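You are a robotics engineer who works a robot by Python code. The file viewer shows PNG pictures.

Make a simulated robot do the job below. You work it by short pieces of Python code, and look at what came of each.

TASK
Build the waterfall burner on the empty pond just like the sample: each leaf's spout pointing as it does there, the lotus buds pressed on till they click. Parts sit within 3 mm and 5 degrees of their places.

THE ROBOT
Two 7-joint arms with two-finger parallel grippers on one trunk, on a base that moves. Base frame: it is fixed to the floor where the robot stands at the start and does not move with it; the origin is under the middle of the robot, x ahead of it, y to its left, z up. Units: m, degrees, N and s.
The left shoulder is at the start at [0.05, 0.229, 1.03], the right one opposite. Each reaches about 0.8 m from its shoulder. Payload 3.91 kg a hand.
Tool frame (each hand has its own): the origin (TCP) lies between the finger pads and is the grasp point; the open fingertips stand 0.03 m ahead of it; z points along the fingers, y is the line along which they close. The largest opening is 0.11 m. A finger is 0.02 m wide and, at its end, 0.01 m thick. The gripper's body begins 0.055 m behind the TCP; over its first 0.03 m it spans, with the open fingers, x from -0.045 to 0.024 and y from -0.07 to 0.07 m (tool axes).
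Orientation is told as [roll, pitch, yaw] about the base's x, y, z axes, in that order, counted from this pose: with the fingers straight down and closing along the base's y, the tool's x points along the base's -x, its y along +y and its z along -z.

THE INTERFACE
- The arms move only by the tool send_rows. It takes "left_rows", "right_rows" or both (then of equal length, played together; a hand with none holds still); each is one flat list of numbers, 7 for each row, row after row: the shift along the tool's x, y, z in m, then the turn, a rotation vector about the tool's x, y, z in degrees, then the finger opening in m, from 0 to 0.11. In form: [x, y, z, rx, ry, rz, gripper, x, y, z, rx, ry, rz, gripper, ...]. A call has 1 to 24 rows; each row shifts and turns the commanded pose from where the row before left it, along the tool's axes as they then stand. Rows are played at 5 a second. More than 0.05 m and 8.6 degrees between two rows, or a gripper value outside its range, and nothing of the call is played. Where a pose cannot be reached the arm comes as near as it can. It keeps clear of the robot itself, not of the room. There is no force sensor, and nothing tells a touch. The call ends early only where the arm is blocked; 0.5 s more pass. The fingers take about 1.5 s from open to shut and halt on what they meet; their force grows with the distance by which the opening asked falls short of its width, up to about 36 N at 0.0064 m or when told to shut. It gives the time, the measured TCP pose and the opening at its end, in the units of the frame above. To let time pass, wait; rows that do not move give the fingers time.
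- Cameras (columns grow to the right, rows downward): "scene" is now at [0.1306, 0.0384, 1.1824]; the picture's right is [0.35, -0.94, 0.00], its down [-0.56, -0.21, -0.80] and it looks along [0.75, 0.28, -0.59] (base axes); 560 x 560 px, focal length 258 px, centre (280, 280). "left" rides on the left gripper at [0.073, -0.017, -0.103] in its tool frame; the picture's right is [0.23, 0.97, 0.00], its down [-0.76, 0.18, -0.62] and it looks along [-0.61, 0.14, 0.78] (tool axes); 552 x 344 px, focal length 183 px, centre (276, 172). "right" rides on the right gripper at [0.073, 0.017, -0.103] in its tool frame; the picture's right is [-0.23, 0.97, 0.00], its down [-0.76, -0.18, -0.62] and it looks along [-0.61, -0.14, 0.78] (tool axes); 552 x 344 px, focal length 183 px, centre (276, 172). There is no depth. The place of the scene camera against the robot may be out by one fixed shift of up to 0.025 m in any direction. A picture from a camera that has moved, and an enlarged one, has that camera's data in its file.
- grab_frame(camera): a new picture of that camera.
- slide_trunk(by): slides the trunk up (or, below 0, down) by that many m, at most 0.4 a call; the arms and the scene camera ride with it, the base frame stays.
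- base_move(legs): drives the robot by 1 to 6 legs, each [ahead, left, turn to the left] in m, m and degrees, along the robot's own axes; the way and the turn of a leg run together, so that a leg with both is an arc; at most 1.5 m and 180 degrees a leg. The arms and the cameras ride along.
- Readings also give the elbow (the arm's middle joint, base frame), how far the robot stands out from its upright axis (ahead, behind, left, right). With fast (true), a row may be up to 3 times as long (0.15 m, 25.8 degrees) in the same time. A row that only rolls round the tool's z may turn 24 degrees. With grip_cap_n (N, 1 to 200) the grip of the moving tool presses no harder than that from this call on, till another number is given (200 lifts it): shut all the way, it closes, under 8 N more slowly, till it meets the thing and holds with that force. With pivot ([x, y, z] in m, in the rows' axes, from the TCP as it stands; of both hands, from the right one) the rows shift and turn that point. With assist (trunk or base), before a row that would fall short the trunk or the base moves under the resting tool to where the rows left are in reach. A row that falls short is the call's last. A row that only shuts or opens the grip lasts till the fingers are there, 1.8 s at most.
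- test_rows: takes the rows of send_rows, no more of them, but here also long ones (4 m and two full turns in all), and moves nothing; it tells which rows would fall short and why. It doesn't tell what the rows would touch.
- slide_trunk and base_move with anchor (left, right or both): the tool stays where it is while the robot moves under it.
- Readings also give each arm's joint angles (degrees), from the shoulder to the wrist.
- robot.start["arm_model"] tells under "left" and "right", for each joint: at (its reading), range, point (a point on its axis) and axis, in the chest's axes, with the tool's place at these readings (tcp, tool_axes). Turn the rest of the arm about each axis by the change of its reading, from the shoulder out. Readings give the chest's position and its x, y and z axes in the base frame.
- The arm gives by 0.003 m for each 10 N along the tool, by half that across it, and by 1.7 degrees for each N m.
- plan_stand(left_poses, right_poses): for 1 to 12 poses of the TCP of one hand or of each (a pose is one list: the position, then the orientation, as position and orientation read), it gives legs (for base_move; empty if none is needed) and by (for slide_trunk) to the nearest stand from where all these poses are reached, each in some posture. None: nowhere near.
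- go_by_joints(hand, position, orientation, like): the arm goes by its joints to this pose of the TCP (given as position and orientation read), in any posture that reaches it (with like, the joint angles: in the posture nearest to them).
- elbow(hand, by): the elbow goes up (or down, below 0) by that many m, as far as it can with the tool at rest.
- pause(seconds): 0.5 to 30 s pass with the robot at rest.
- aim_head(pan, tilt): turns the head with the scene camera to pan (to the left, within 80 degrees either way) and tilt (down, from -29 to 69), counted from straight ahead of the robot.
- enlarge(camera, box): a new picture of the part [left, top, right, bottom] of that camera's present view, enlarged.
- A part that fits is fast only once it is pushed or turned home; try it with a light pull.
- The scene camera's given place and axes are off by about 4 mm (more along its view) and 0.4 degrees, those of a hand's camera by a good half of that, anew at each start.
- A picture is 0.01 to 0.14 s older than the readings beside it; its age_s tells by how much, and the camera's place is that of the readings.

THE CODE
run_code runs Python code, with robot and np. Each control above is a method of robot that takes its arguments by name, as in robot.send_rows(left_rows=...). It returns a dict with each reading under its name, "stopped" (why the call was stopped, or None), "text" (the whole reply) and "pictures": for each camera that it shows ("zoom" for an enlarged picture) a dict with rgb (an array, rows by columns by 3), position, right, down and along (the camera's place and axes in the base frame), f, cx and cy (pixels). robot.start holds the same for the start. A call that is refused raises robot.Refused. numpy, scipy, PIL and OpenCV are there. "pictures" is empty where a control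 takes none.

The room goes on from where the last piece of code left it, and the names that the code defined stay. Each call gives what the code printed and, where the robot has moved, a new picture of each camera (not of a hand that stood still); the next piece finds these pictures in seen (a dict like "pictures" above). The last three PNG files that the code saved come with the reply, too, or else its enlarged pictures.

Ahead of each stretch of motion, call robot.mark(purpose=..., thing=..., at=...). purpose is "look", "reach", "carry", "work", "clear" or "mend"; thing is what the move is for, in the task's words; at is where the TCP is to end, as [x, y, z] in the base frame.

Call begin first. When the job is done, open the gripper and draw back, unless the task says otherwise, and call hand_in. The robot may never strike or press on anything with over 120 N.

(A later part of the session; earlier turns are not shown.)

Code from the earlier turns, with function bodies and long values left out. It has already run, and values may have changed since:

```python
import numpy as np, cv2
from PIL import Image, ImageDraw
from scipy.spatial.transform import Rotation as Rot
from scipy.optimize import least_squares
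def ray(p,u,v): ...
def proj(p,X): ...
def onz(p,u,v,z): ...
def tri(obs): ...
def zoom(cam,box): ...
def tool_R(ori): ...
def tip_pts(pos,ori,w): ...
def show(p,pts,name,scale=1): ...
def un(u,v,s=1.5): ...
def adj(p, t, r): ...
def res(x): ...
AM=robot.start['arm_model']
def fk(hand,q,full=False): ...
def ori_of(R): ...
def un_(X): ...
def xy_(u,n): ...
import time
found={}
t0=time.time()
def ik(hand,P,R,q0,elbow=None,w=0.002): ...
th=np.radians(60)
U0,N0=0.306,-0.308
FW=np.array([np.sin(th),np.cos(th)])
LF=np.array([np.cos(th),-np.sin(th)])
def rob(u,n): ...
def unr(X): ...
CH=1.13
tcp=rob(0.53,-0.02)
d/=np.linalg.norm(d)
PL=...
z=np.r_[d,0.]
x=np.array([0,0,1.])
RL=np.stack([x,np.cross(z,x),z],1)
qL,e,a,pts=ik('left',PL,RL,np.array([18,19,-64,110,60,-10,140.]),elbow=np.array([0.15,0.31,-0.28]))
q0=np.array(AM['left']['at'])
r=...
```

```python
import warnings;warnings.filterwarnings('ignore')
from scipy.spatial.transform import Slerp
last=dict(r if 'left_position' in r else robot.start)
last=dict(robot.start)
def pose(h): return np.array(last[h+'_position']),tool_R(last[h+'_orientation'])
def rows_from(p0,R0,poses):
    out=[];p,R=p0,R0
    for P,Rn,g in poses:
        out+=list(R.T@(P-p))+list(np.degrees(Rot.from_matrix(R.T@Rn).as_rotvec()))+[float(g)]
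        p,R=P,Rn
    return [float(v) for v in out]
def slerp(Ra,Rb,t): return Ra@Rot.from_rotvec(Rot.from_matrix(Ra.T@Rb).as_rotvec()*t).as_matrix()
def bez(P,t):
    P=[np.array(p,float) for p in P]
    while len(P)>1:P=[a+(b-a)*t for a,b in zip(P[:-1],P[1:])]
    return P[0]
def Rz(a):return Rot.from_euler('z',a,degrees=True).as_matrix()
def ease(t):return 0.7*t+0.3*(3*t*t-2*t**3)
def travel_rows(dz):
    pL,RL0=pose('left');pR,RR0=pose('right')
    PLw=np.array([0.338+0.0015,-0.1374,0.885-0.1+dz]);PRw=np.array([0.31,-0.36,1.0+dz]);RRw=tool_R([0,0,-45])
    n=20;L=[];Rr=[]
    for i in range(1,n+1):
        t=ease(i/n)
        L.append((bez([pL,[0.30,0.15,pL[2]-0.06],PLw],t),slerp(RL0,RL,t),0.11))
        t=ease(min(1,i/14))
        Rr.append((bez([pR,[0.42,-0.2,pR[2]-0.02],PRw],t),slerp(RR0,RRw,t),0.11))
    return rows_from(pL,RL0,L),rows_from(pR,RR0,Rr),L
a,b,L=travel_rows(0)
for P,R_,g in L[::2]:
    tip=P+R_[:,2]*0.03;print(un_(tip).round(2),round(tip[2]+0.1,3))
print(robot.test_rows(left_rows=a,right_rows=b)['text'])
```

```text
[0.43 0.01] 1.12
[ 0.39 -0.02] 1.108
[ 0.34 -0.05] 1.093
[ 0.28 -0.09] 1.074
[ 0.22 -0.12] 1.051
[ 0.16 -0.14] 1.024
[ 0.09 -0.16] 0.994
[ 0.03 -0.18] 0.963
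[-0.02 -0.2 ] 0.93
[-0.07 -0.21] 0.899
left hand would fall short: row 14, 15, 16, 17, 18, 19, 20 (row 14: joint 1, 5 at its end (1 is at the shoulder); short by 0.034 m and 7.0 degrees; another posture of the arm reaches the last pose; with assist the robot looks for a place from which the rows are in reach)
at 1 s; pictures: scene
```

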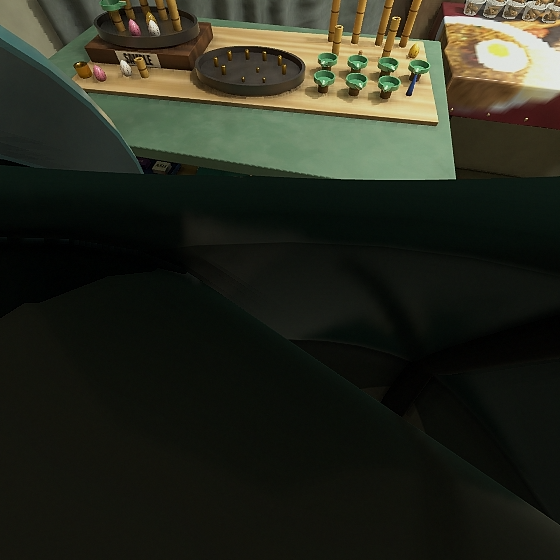

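```python
def upd(r,quiet=False):
    global last
    last={**last,**{k:v for k,v in r.items() if k not in('pictures',)}}
    if not quiet:
        print('t',r['time'],'stopped',r['stopped'])
        for h in('left','right'):print(' ',h,r[h+'_position'],r[h+'_orientation'],r[h+'_gripper_width'],r[h+'_joint angles'],r[h+'_elbow'])
        print('  chest',r['chest position'],'base',r['robot x, y, heading'],r['stands out'])
    return r
robot.mark(purpose='reach',thing='working stand at the empty pond',at=[0.31,-0.36,1.1])
upd(robot.slide_trunk(by=0.1))
pL,RL0=pose('left');pR,RR0=pose('right')
PLw=np.array([0.3395,-0.1374,0.885]);PRw=np.array([0.31,-0.36,1.1]);RRw=tool_R([0,0,-45])
n=12;L=[];Rr=[]
for i in range(1,n+1):
    t=ease(i/n)
    L.append((bez([pL,[0.30,0.15,pL[2]-0.06],PLw],t*0.55),slerp(RL0,RL,t*0.6),0.11))
    Rr.append((bez([pR,[0.42,-0.2,pR[2]-0.02],PRw],t),slerp(RR0,RRw,t),0.11))
a,b=rows_from(pL,RL0,L),rows_from(pR,RR0,Rr)
tt=robot.test_rows(left_rows=a,right_rows=b)['text'];print(tt)
if 'short' not in tt:
    upd(robot.send_rows(left_rows=a,right_rows=b))
    q0=np.array(last['left_joint angles'])
    for g in([18,19,-64,110,60,-10,140.],[29,23,-75,110,160,8,49]):
        qL,e,a_,pts=ik('left',PL,RL,np.array(g,float),elbow=np.array([0.16,0.315,-0.275]));print(qL)
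        for t in np.linspace(0,1,7):
            p,r_,pts=fk('left',q0+(qL-q0)*t,True)
            tip=p+r_[:,2]*0.03
            print(round(t,1),'tip',un_(tip).round(2),round(tip[2]+CH,2),'wrist',un_(pts[5]).round(2),round(pts[5][2]+CH,2),'elbow',un_(pts[3]).round(2),round(pts[3][2]+CH,2))
```

```text
t 3.1 stopped None
  left [0.3601, 0.4266, 1.1558] [0.1, 0.0, 0.0] 0.11 [-2.5, 117.9, 20.1, 99.1, 120.8, -100.6, 17.7] [0.0756, 0.5029, 1.2787]
  right [0.4172, 0.0045, 1.1983] [-0.1, 0.1, -0.2] 0.11 [112.6, 7.5, -71.5, 75.8, -71.6, 115.1, -103.8] [0.3365, -0.2503, 1.2546]
  chest [0.0013, 0.0003, 1.1294] base [0.0015, -0.0008, -0.0] [0.462, 0.295, 0.569, 0.318]
every row is in reach
t 6.0 stopped None
  left [0.3256, 0.1191, 1.0453] [-36.9, 49.9, 37.8] 0.11 [-44.8, 115.3, 41.3, 128.2, 161.3, -42.4, 74.0] [0.165, 0.504, 1.22]
  right [0.313, -0.3569, 1.0986] [0.2, 0.0, -44.9] 0.11 [127.3, 81.9, -96.5, 121.3, -68.5, 112.6, -91.5] [0.1013, -0.5315, 1.1672]
  chest [0.0, -0.0019, 1.1295] base [0.0015, -0.0008, -0.0] [0.399, 0.295, 0.575, 0.596]
[ 18.9562  19.4825 -64.4414 110.2431  40.5401 -10.2835 165.5197]
0.0 tip [ 0.16 -0.14] 1.03 wrist [ 0.32 -0.04] 1.14 elbow [ 0.6  -0.13] 1.22
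0.2 tip [ 0.22 -0.04] 0.98 wrist [ 0.4  -0.03] 1.1 elbow [ 0.65 -0.18] 1.17
0.3 tip [ 0.26 -0.  ] 0.91 wrist [ 0.44 -0.03] 1.03 elbow [ 0.67 -0.22] 1.09
0.5 tip [0.24 0.  ] 0.84 wrist [ 0.42 -0.05] 0.95 elbow [ 0.65 -0.24] 1.01
0.7 tip [ 0.15 -0.03] 0.8 wrist [ 0.35 -0.08] 0.88 elbow [ 0.6  -0.24] 0.93
0.8 tip [ 0.02 -0.1 ] 0.82 wrist [ 0.24 -0.13] 0.86 elbow [ 0.52 -0.23] 0.87
1.0 tip [-0.09 -0.21] 0.88 wrist [ 0.13 -0.2 ] 0.88 elbow [ 0.43 -0.21] 0.85
[ 28.5063  22.7957 -74.8371 110.2839 164.       7.8979  49.2312]
0.0 tip [ 0.16 -0.14] 1.03 wrist [ 0.32 -0.04] 1.14 elbow [ 0.6  -0.13] 1.22
0.2 tip [ 0.2  -0.05] 1.02 wrist [ 0.4  -0.03] 1.1 elbow [ 0.65 -0.18] 1.17
0.3 tip [0.23 0.  ] 0.98 wrist [ 0.44 -0.03] 1.03 elbow [ 0.67 -0.22] 1.1
0.5 tip [0.21 0.01] 0.93 wrist [ 0.42 -0.05] 0.95 elbow [ 0.65 -0.23] 1.01
0.7 tip [ 0.13 -0.01] 0.88 wrist [ 0.34 -0.08] 0.89 elbow [ 0.6  -0.22] 0.94
0.8 tip [ 0.01 -0.09] 0.87 wrist [ 0.23 -0.13] 0.87 elbow [ 0.52 -0.2 ] 0.89
1.0 tip [-0.09 -0.21] 0.88 wrist [ 0.13 -0.2 ] 0.89 elbow [ 0.43 -0.17] 0.87
at 6 s; pictures: scene, right, left
```

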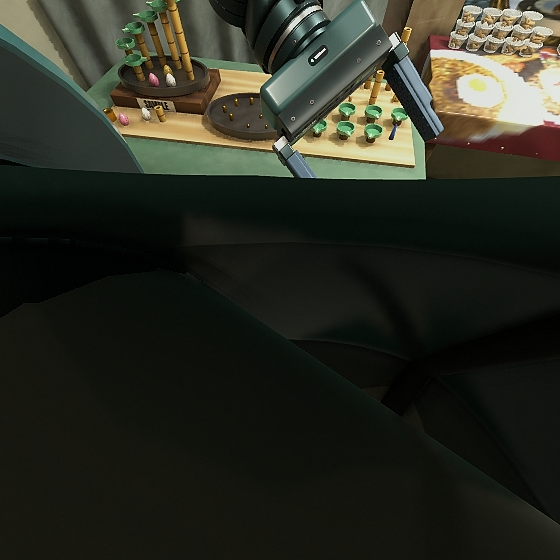

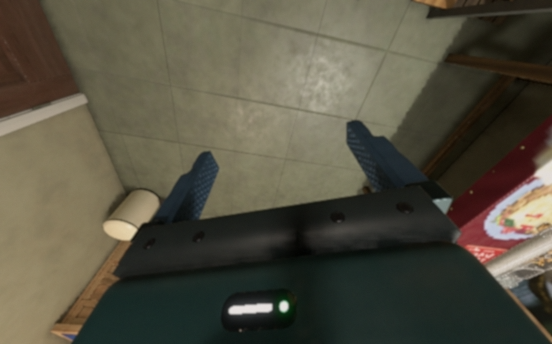

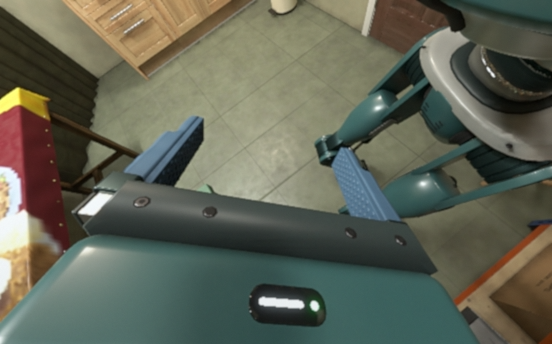

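```python
v3full=seen['scene'];v3L=seen['left']
v3a=zoom('scene',[105,0,215,110]);v3b=zoom('left',[290,0,552,260]);v3c=zoom('scene',[100,50,290,150])
for uv in[(325,150),(345,213)]:
    for z in(0.0,0.06,0.12):print(uv,z,onz(v3L,*uv,z))
```

```text
(325, 150) 0.0 [ 0.076  -0.3418  0.    ]
(325, 150) 0.06 [ 0.0884 -0.3153  0.06  ]
(325, 150) 0.12 [ 0.1007 -0.2887  0.12  ]
(345, 213) 0.0 [0.1089 0.0853 0.    ]
(345, 213) 0.06 [0.1196 0.0897 0.06  ]
(345, 213) 0.12 [0.1302 0.0942 0.12  ]
at 6 s; pictures: 083_zoom.png, 084_zoom.png, 085_zoom.png
```

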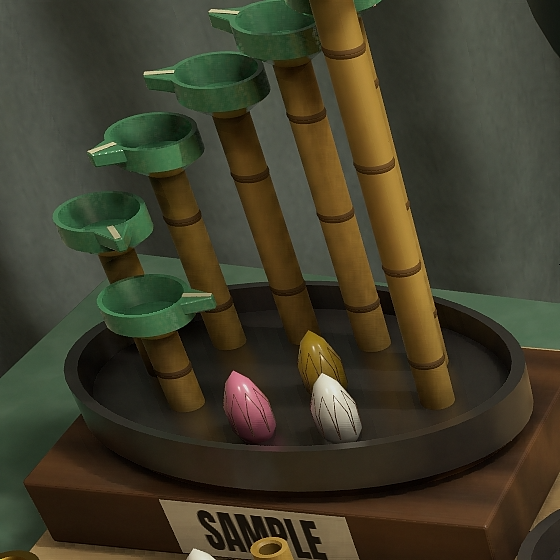

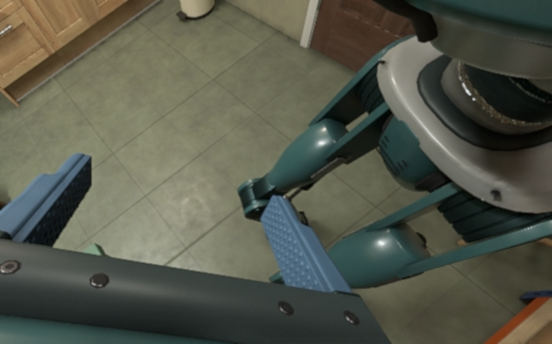

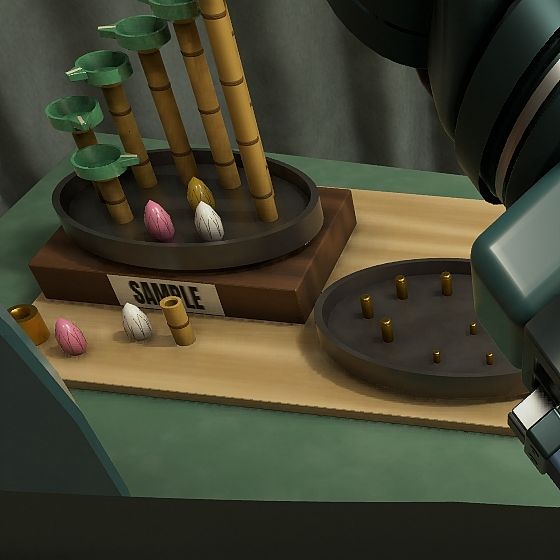

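```python
up=7
z=np.r_[d*np.cos(np.radians(up)),np.sin(np.radians(up))];x=np.array([0,0,1.])-z*z[2];x/=np.linalg.norm(x);RL=np.stack([x,np.cross(z,x),z],1)
PL=np.r_[tcp,0.895-CH]
qL,e,a_,pts=ik('left',PL,RL,np.array([15,18,-62,106,150,-5,55.]),elbow=np.array([0.14,0.305,-0.285]));print(qL,e,a_)
q0=np.array(last['left_joint angles'])
corn=np.array([[x,y,z] for x in(-0.045,0.03) for y in(-0.075,0.075) for z in(-0.055,-0.12)]+[[x,y,0.03] for x in(-.01,.01) for y in(-.065,.065)])
low=9
for t in np.linspace(0,1,21):
    p,r_,pts=fk('left',q0+(qL-q0)*t,True)
    C=p+corn@r_.T
    for c in C:
        if un_(c)[1]>-0.03 and un_(c)[0]>-0.03: low=min(low,c[2]+CH)
print('lowest over table',low)
if low>0.825:
    robot.mark(purpose='clear',thing='left arm away from the rack',at=[PL[0],PL[1],PL[2]+CH])
    upd(robot.go_by_joints(hand='left',position=[PL[0],PL[1]-0.002,PL[2]+CH],orientation=[float(v) for v in ori_of(RL)],like=[float(v) for v in qL]))
```

```text
[ 20.8889  20.231  -67.6585 107.9845 141.9387  -0.8951  65.2676] 8.531202401257299e-07 0.000603896727304498
lowest over table 0.8125580752147588
at 6 s; pictures: none, as the robot has not moved
```

```python
def clr(qL):
    m=9
    for t in np.linspace(0,1,31):
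        p,r_,pts=fk('left',q0+(qL-q0)*t,True)
        C=list(p+corn@r_.T)
        for c in C:
            u,n=un_(c);m=min(m,np.linalg.norm([max(0,-u),max(0,-n),max(0,c[2]+CH-0.805)]))
        for s_ in np.linspace(0,1,5):
            c=pts[3]+(pts[5]-pts[3])*s_;u,n=un_(c);m=min(m,np.linalg.norm([max(0,-u),max(0,-n),max(0,c[2]+CH-0.805)])-0.055)
    return m
for up in(0,4,8):
  for zz in(0.895,0.91):
    for el in([0.14,0.305,-0.285],[0.2,0.33,-0.24]):
        z=np.r_[d*np.cos(np.radians(up)),np.sin(np.radians(up))];x=np.array([0,0,1.])-z*z[2];x/=np.linalg.norm(x);RL=np.stack([x,np.cross(z,x),z],1)
        PL=np.r_[tcp,zz-CH]
        qL,e,a_,pts=ik('left',PL,RL,np.array([15,18,-62,106,150,-5,55.]),elbow=np.array(el));print(up,zz,qL.round(0),round(clr(qL),3),unr(pts[3]).round(2))
```

```text
0 0.895 [ 30.  23. -76. 112. 164.  10.  51.] 0.031 [ 0.65 -0.5 ]
0 0.895 [ 31.  23. -77. 112. 160.  10.  56.] 0.031 [ 0.65 -0.49]
0 0.91 [ 33.  24. -77. 114. 164.  12.  53.] 0.045 [ 0.66 -0.49]
0 0.91 [ 33.  24. -77. 114. 164.  12.  53.] 0.045 [ 0.66 -0.49]
4 0.895 [ 25.  22. -71. 110. 164.   4.  46.] 0.022 [ 0.62 -0.5 ]
4 0.895 [ 29.  23. -76. 110. 126.   6.  87.] 0.015 [ 0.64 -0.5 ]
4 0.91 [ 27.  22. -72. 112. 164.   6.  48.] 0.036 [ 0.63 -0.5 ]
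4 0.91 [ 30.  23. -75. 112. 144.   8.  70.] 0.033 [ 0.65 -0.5 ]
8 0.895 [ 18.  19. -65. 107. 128.  -3.  77.] 0.005 [ 0.59 -0.5 ]
8 0.895 [ 20.  20. -67. 107. 164.  -2.  43.] 0.014 [ 0.6 -0.5]
8 0.91 [ 22.  20. -68. 110. 156.   0.  52.] 0.025 [ 0.61 -0.5 ]
8 0.91 [ 22.  20. -68. 110. 145.   1.  64.] 0.022 [ 0.61 -0.5 ]
at 6 s; pictures: none, as the robot has not moved
```

```python
up=4
z=np.r_[d*np.cos(np.radians(up)),np.sin(np.radians(up))];x=np.array([0,0,1.])-z*z[2];x/=np.linalg.norm(x);RL=np.stack([x,np.cross(z,x),z],1)
PL=np.r_[tcp,0.91-CH]
robot.mark(purpose='clear',thing='left arm away from the rack',at=[float(PL[0]),float(PL[1]),0.91])
r=upd(robot.go_by_joints(hand='left',position=[float(PL[0]),float(PL[1])-0.002,0.91],orientation=[float(v) for v in ori_of(RL)],like=[28,22,-73,112,155,6,58]))
print(r['text'])
print(unr(np.array(last['left_elbow'])),unr(np.array(last['right_elbow'])),unr(np.array(last['right_position'])))
```

```text
t 11.2 stopped None
  left [0.3377, -0.139, 0.9111] [177.4, 85.9, -73.0] 0.11 [72.4, 17.1, -120.1, 112.1, 115.0, 44.8, 130.4] [0.3324, 0.3059, 1.0292]
  right [0.313, -0.3565, 1.099] [0.1, 0.1, -44.9] 0.11 [128.7, 81.7, -97.9, 121.2, -68.3, 112.6, -91.5] [0.1031, -0.5339, 1.1652]
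  chest [-0.0001, -0.0018, 1.129] base [0.0015, -0.0008, -0.0] [0.41, 0.295, 0.367, 0.596]
time: 11.2
left_position: [0.3377, -0.139, 0.9111]
left_orientation: [177.4, 85.9, -73.0]
left_gripper_width: 0.11
left_joint angles: [72.4, 17.1, -120.1, 112.1, 115.0, 44.8, 130.4]
left_elbow: [0.3324, 0.3059, 1.0292]
right_position: [0.313, -0.3565, 1.099]
right_orientation: [0.1, 0.1, -44.9]
right_gripper_width: 0.11
right_joint angles: [128.7, 81.7, -97.9, 121.2, -68.3, 112.6, -91.5]
right_elbow: [0.1031, -0.5339, 1.1652]
trunk travel left (down, up): [-0.35, 0.153]
robot x, y, heading: [0.0015, -0.0008, -0.0]
stands out: [0.41, 0.295, 0.367, 0.596]
chest position: [-0.0001, -0.0018, 1.129]
chest axes: [[1.0, 0.0, 0.0], [0.0, 1.0, -0.0001], [0.0, 0.0001, 1.0]]
head pan, tilt: [34.9, 62.0]
[ 0.7468 -0.4067] [0.1283 0.2059] [0.3988 0.1572]
at 11 s; pictures: scene, left
```

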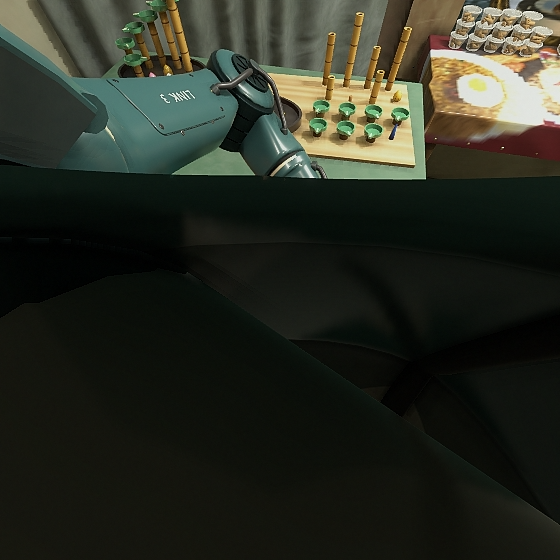

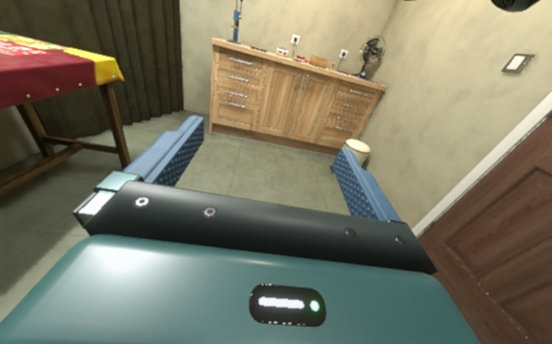

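```python
v4a=zoom('scene',[300,5,420,125]);v4b=zoom('scene',[305,65,415,175])
r=upd(robot.elbow(hand='left',by=-0.18))
print(unr(np.array(last['left_elbow'])))
```

```text
t 13.1 stopped None
  left [0.3378, -0.1394, 0.9107] [176.1, 86.0, -74.3] 0.11 [28.2, 22.1, -73.4, 111.7, 153.5, 7.1, 59.7] [0.1942, 0.3271, 0.8755]
  right [0.3136, -0.3567, 1.0989] [0.1, 0.0, -44.9] 0.11 [128.6, 81.8, -98.0, 121.4, -68.4, 112.4, -91.6] [0.0992, -0.5313, 1.1681]
  chest [0.0002, 0.0004, 1.1309] base [0.0015, -0.0008, -0.0] [0.41, 0.295, 0.389, 0.596]
[ 0.6377 -0.4942]
at 13 s; pictures: scene, 088_zoom.png, 089_zoom.png
```

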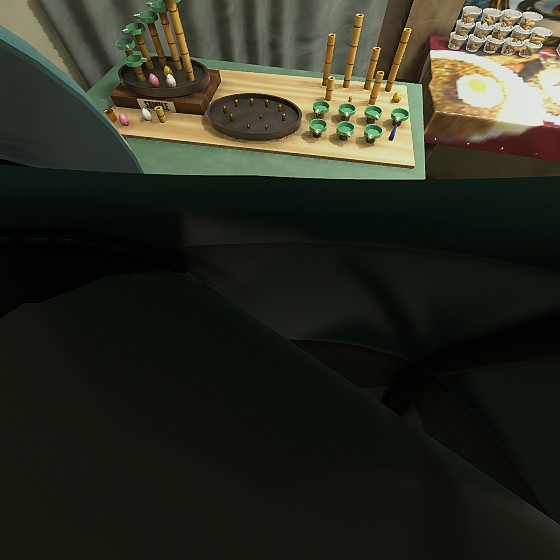

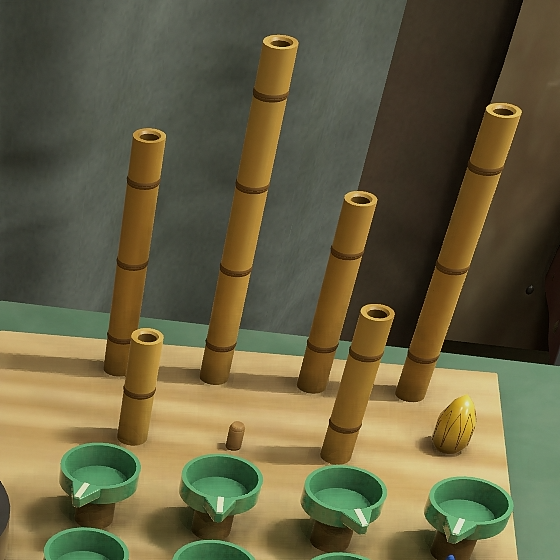

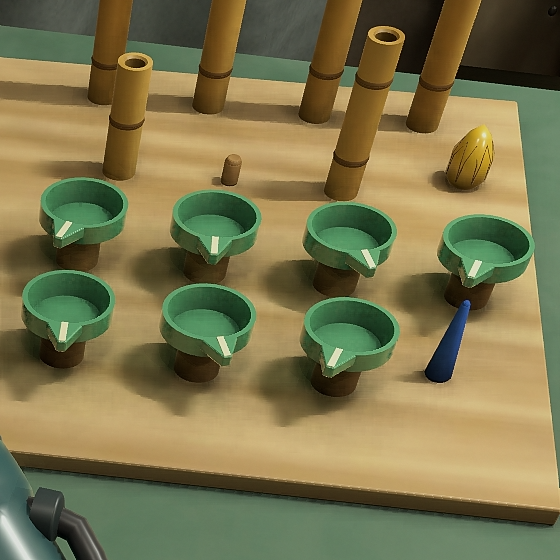

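```python
v5a=zoom('scene',[105,0,215,110]);v5b=zoom('scene',[200,65,310,175]);v5c=zoom('scene',[90,60,184,154])
cur=np.array(last['robot x, y, heading'][:2]);dd=np.array([U0,N0])-un_(cur)
legs=[[0,0,82.1],[float(dd@FW),float(dd@LF),0]];print(legs)
tR=xy_(*unr(np.array(last['right_position'])))
robot.mark(purpose='reach',thing='working stand at the empty pond',at=[float(tR[0]),float(tR[1]),1.1])
robot.aim_head(pan=-38,tilt=18)
r=upd(robot.base_move(legs=legs))
print(un_(last['robot x, y, heading']))
```

```text
[[0, 0, 82.1], [0.18206919211920955, -0.08367425328950456, 0]]
t 19.9 stopped None
  left [0.3012, 0.487, 0.9093] [175.5, 86.1, 6.1] 0.11 [28.3, 22.1, -73.5, 111.6, 153.2, 7.1, 59.9] [-0.1826, 0.4139, 0.8764]
  right [0.5131, 0.4281, 1.098] [0.0, 0.4, 36.2] 0.11 [128.5, 81.8, -98.1, 121.4, -68.4, 112.4, -91.6] [0.6502, 0.1912, 1.1676]
  chest [0.1104, 0.1757, 1.13] base [0.1135, 0.1691, 80.9] [0.411, 0.295, 0.388, 0.597]
[ 0.3054 -0.3038]
at 20 s; pictures: scene, right, left, 092_zoom.png, 093_zoom.png, 094_zoom.png
```

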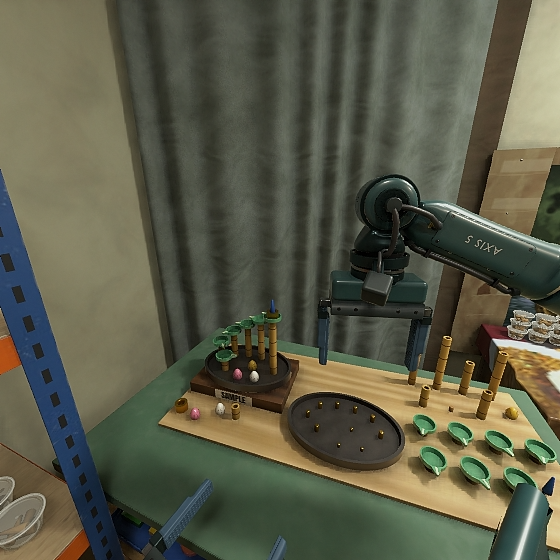

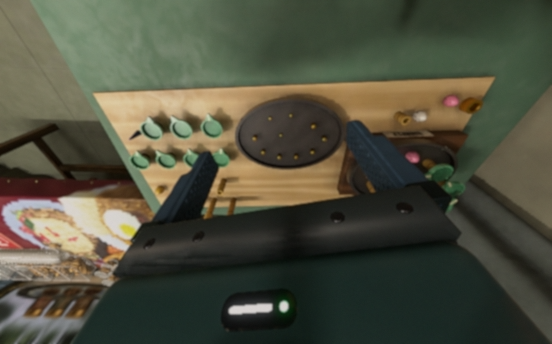

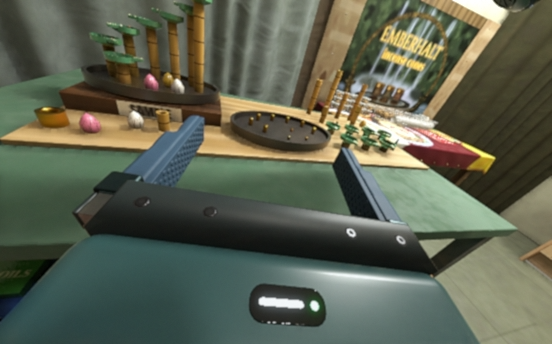

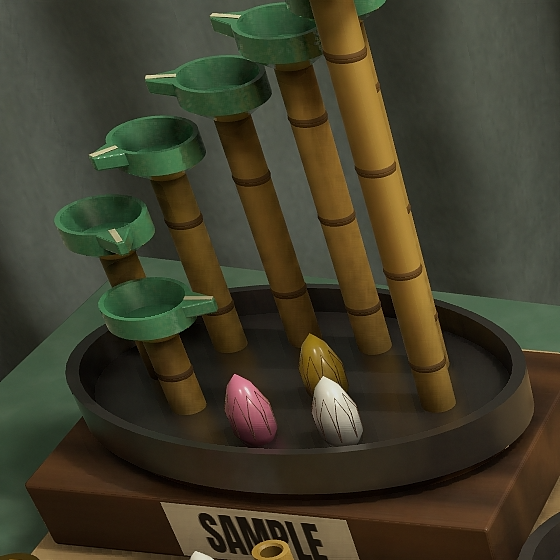

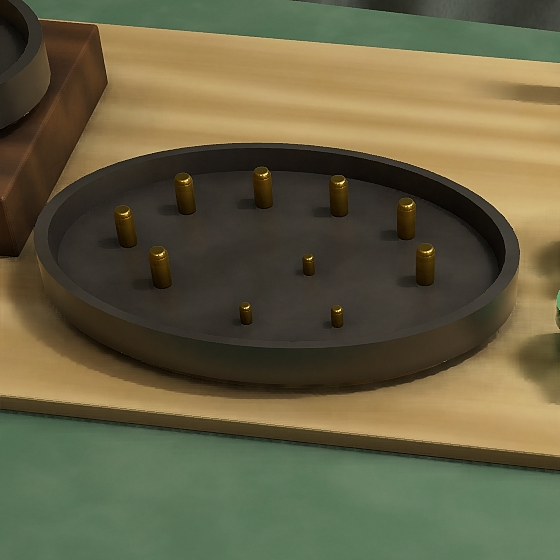

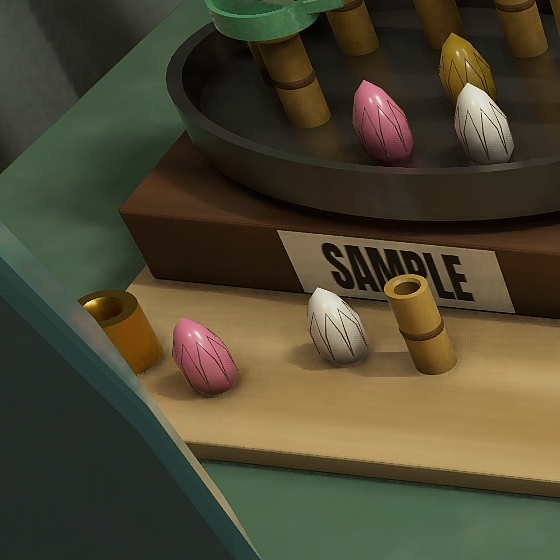

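```python
A_s=seen['scene'];A_l=seen['left'];A_r=seen['right'];A_last=dict(last)
def save(p,name,s=1.6):
    im=Image.fromarray(p['rgb']);im.resize((int(im.width*s),int(im.height*s)),Image.LANCZOS).save(name)
As1=zoom('scene',[202,292,296,386]);Al1=zoom('left',[70,0,230,100]);Ar1=zoom('right',[385,80,495,220])
save(As1,'a.png',2);save(Al1,'b.png',2);save(Ar1,'c.png',2)
```

```text
at 20 s; pictures: a.png, b.png, c.png
```

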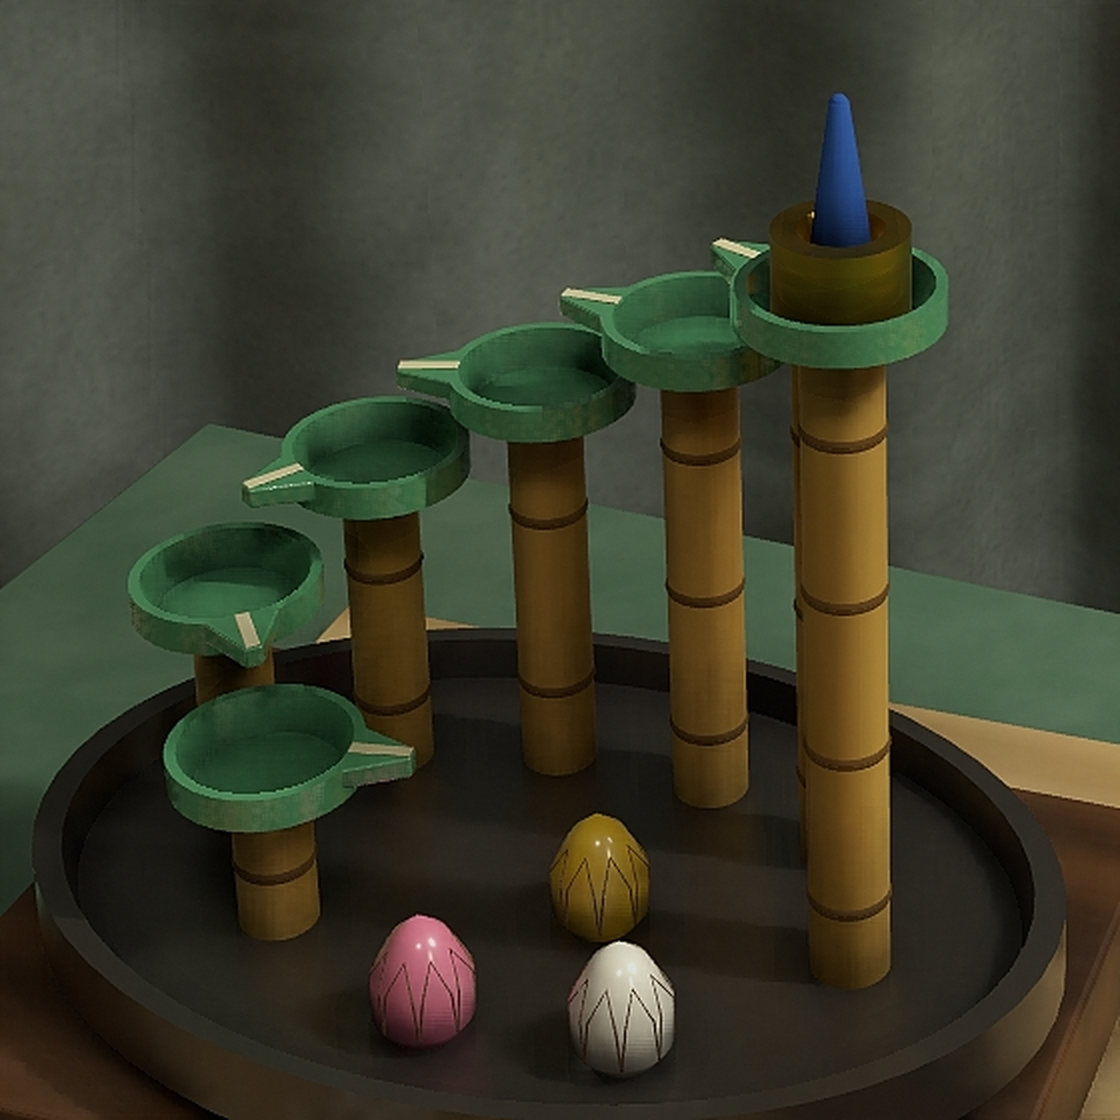

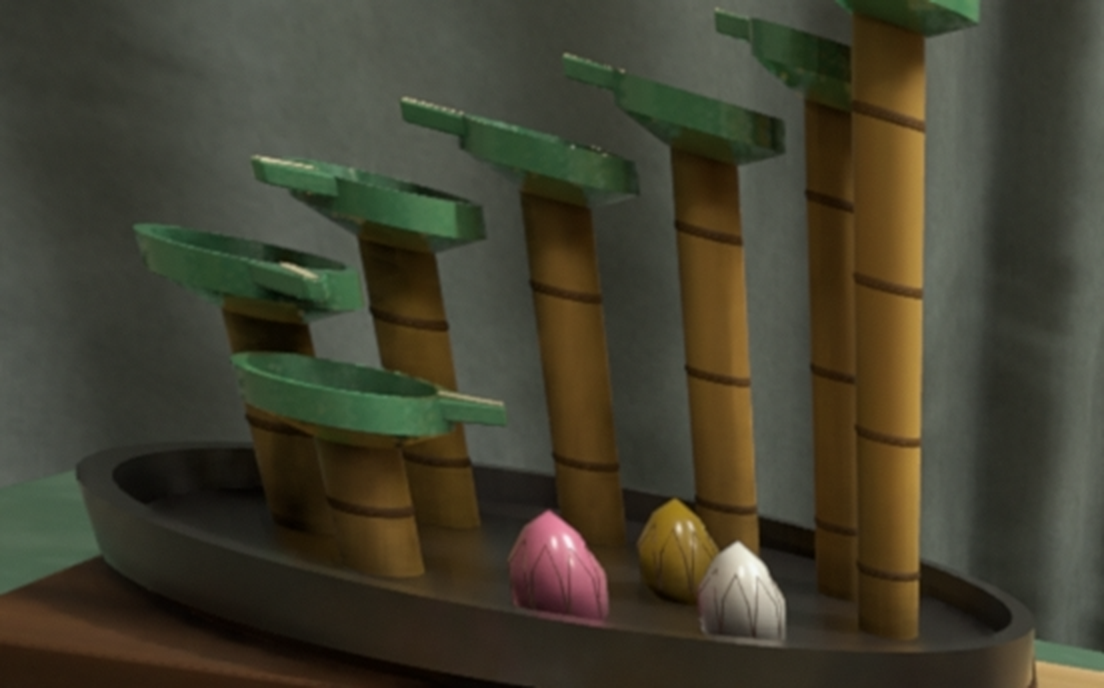

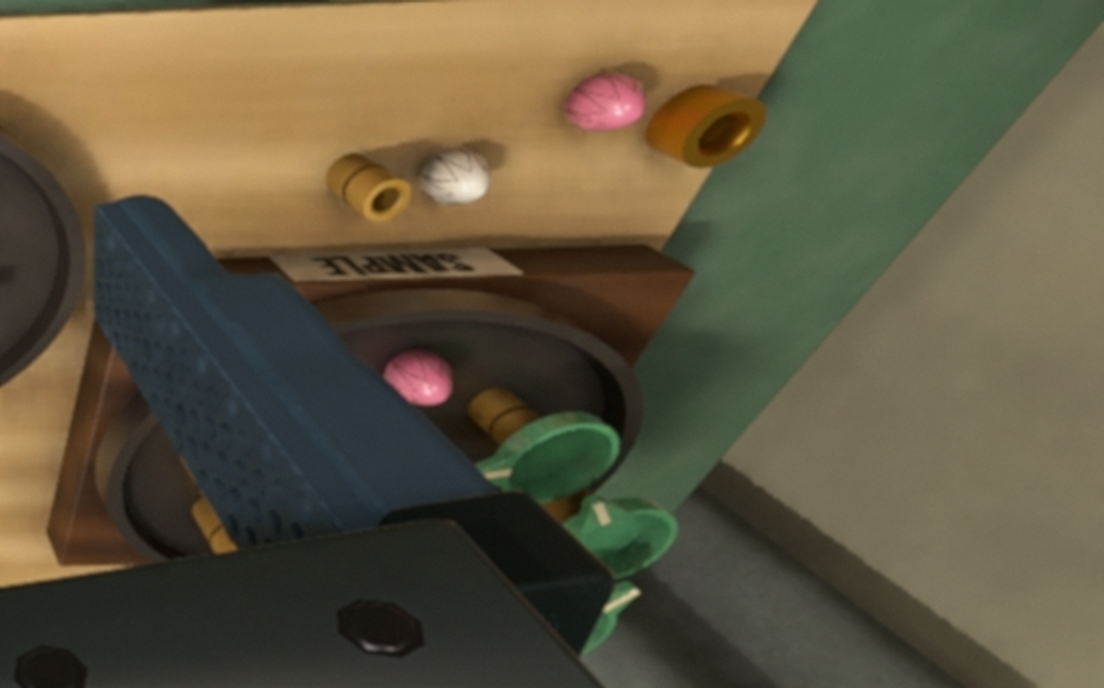

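```python
As2=zoom('scene',[298,376,392,470]);Al2=zoom('left',[235,98,327,155]);Ar2=zoom('right',[243,103,335,160])
save(As2,'a.png',2);save(Al2,'b.png',2);save(Ar2,'c.png',2)
```

```text
at 20 s; pictures: a.png, b.png, c.png
```

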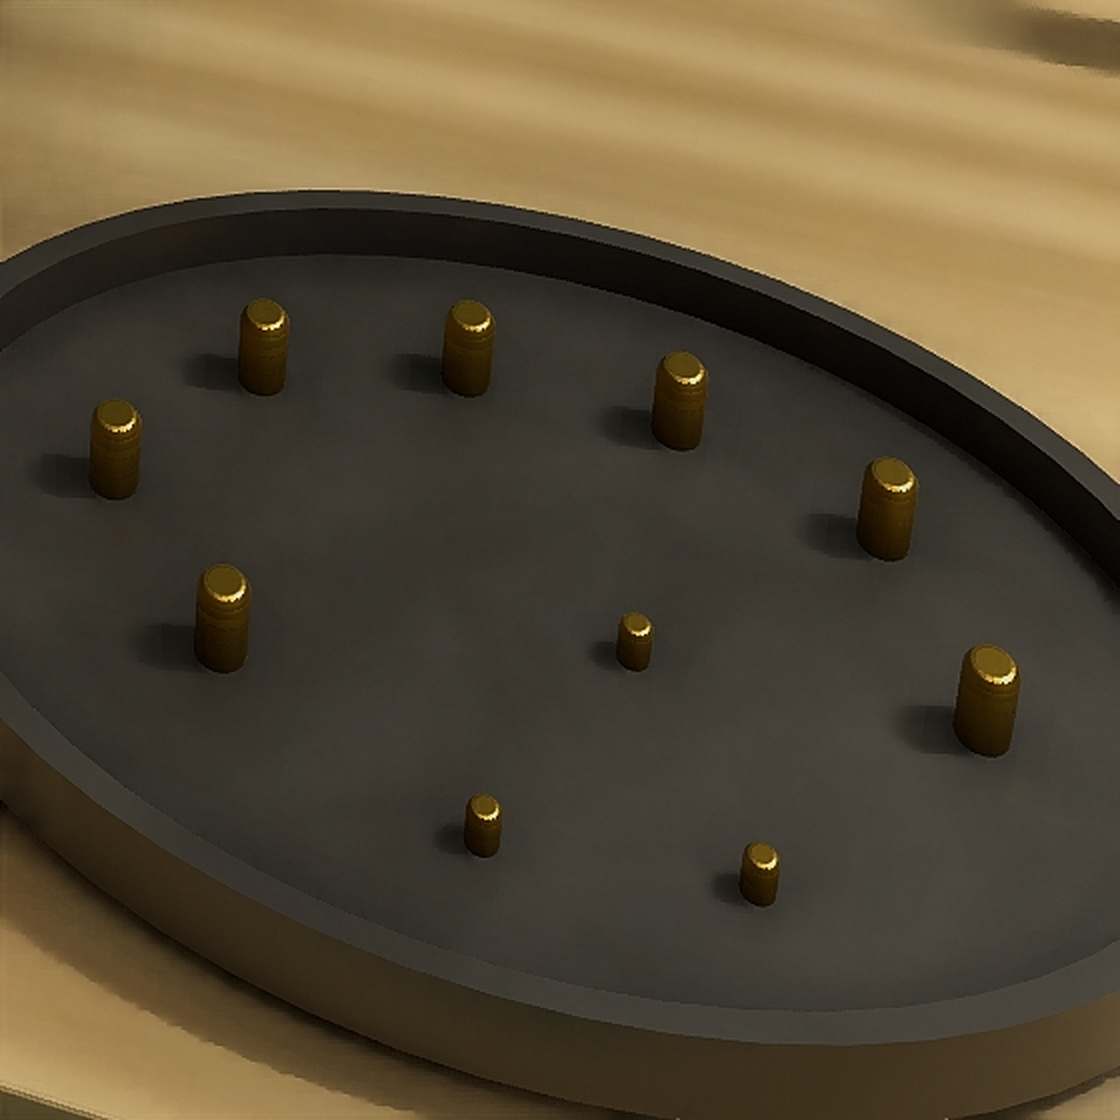

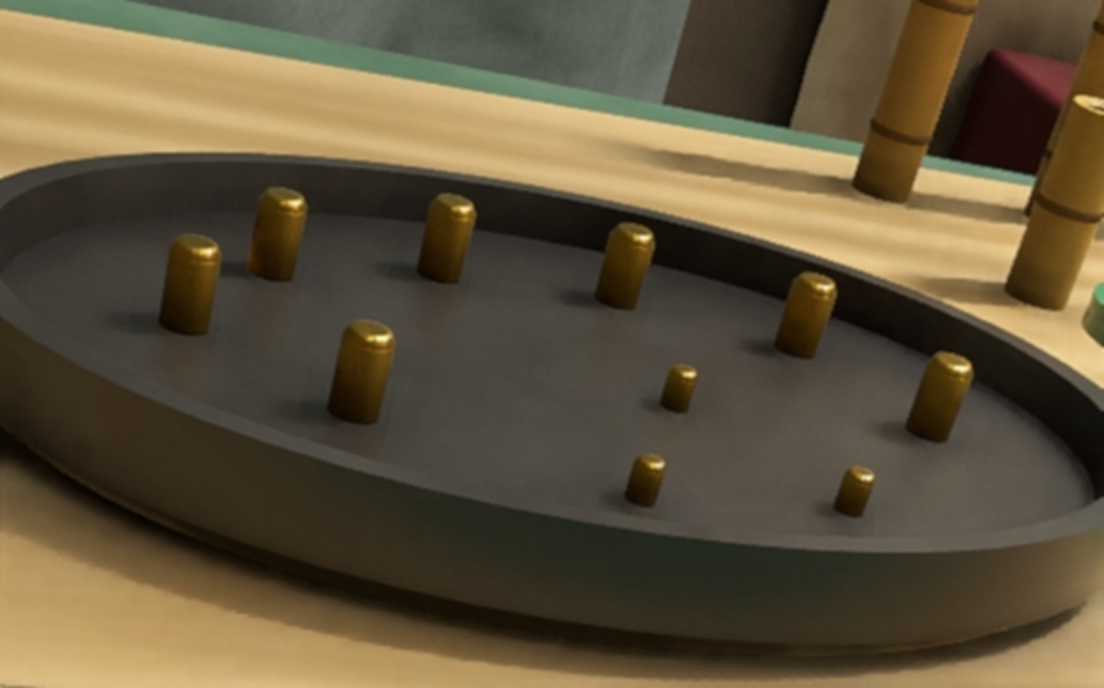

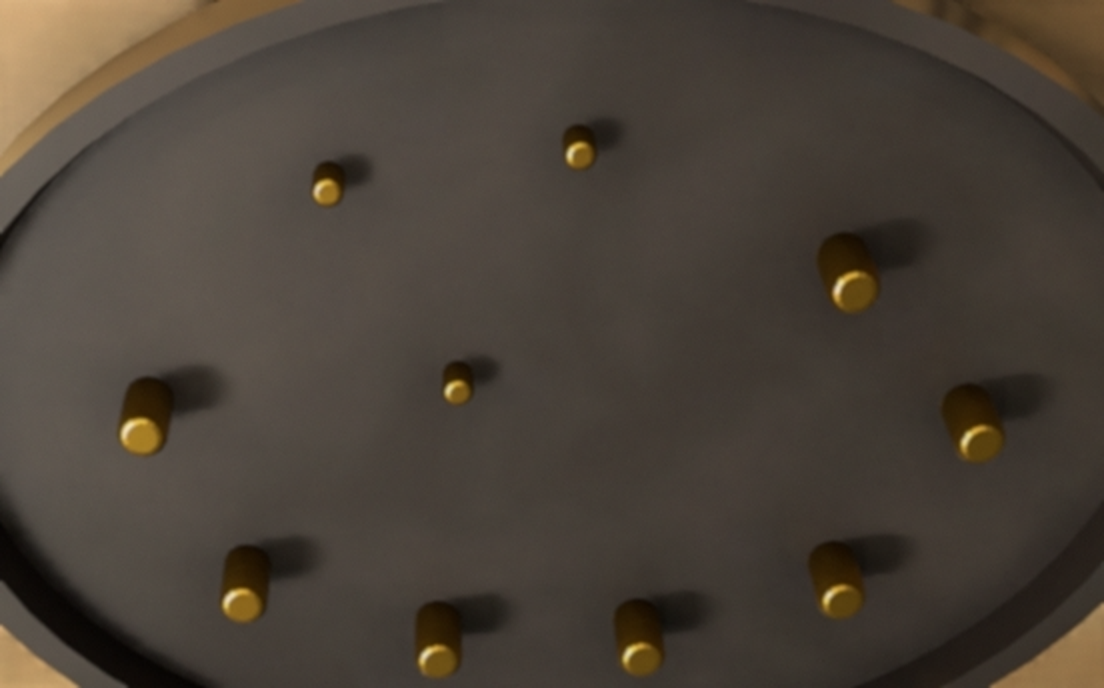

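```python
As3=zoom('scene',[410,330,524,444]);Al3=zoom('left',[300,62,420,156]);Ar3=zoom('right',[120,105,240,200])
save(As3,'a.png',2);save(Al3,'b.png',2);save(Ar3,'c.png',2)
```

```text
at 20 s; pictures: a.png, b.png, c.png
```

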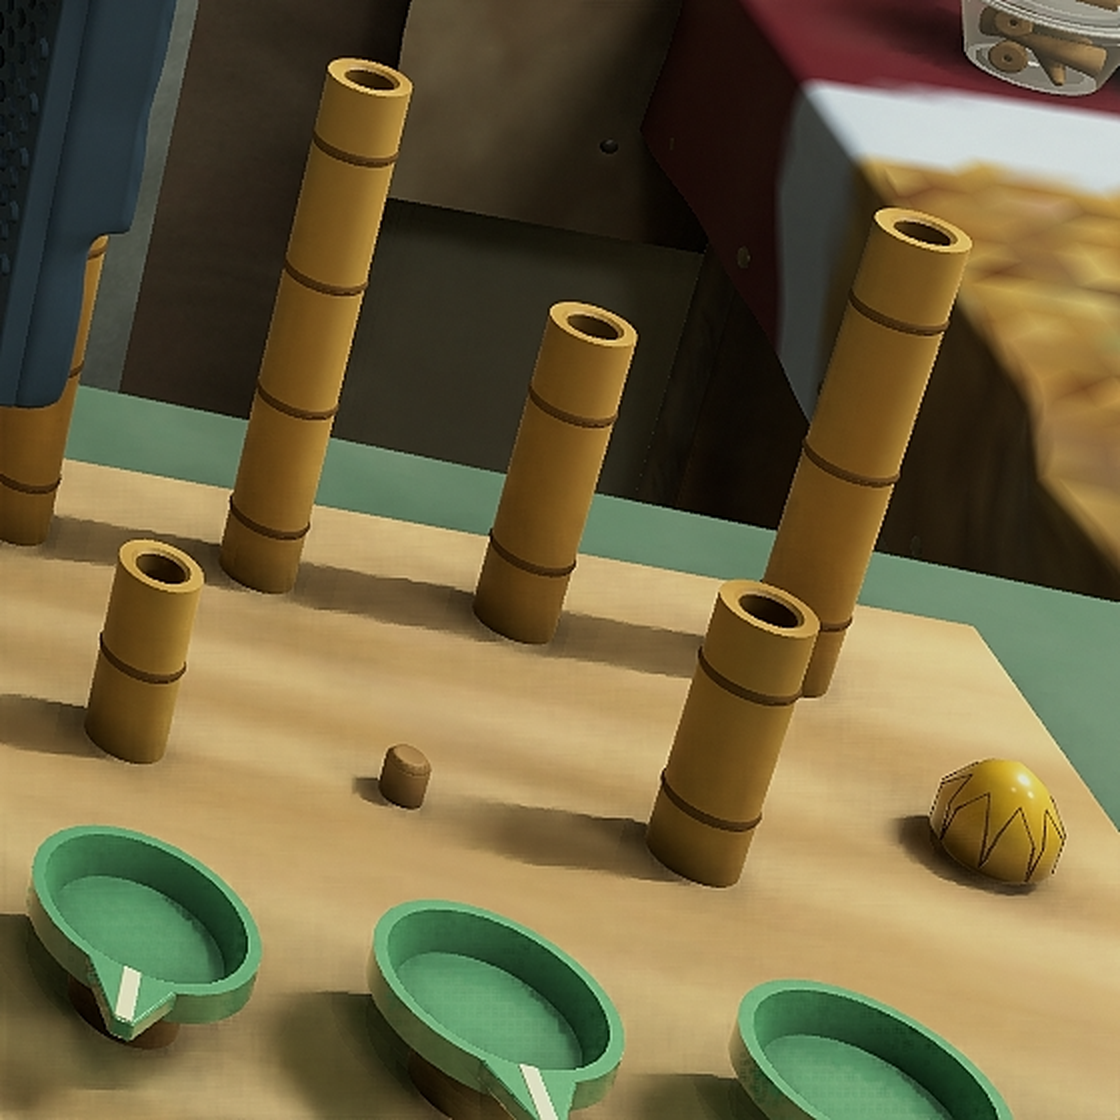

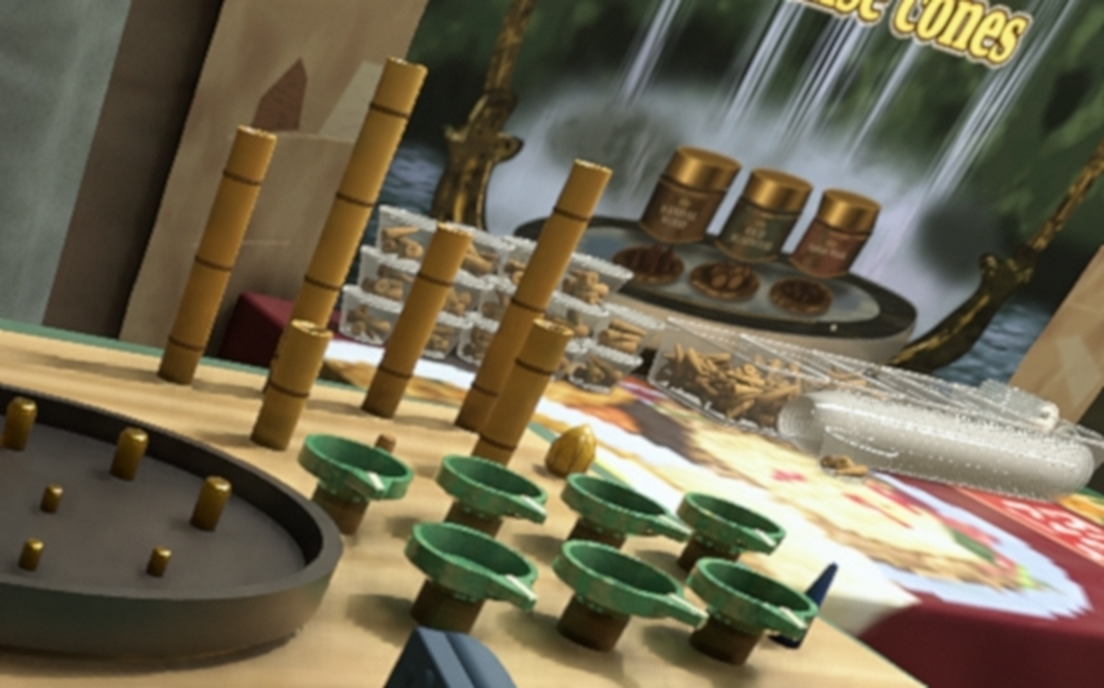

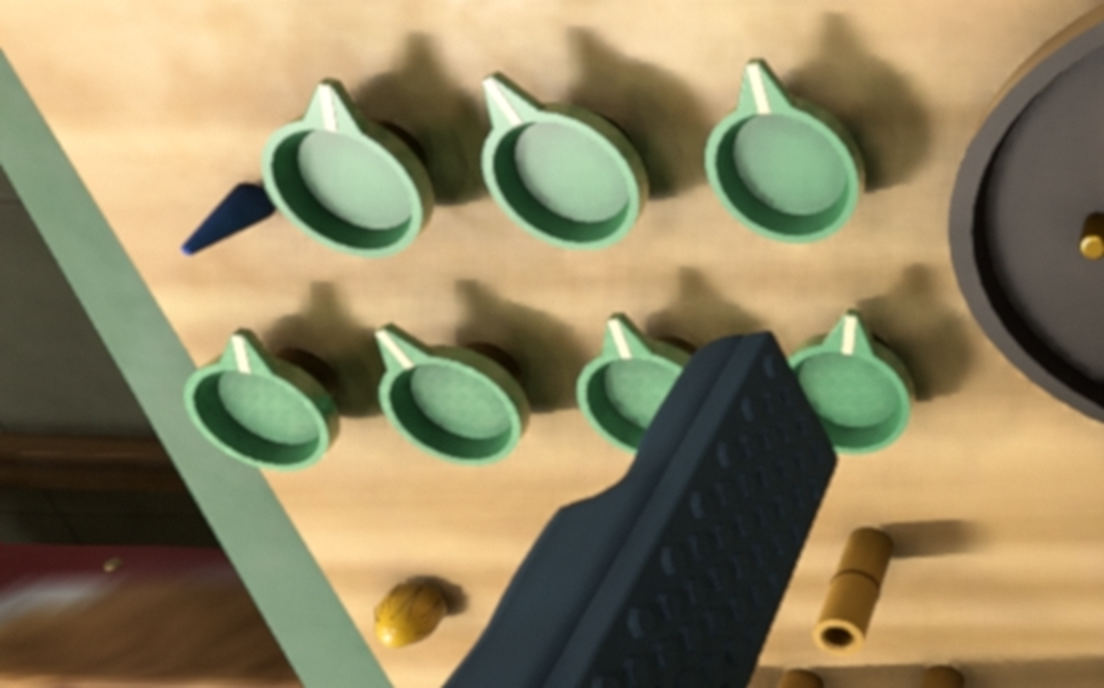

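```python
As4=zoom('scene',[154,355,248,449]);Al4=zoom('left',[25,85,185,150]);As5=zoom('scene',[312,296,422,406])
save(As4,'a.png',2);save(Al4,'b.png',2);save(As5,'c.png',2)
```

```text
at 20 s; pictures: a.png, b.png, c.png
```

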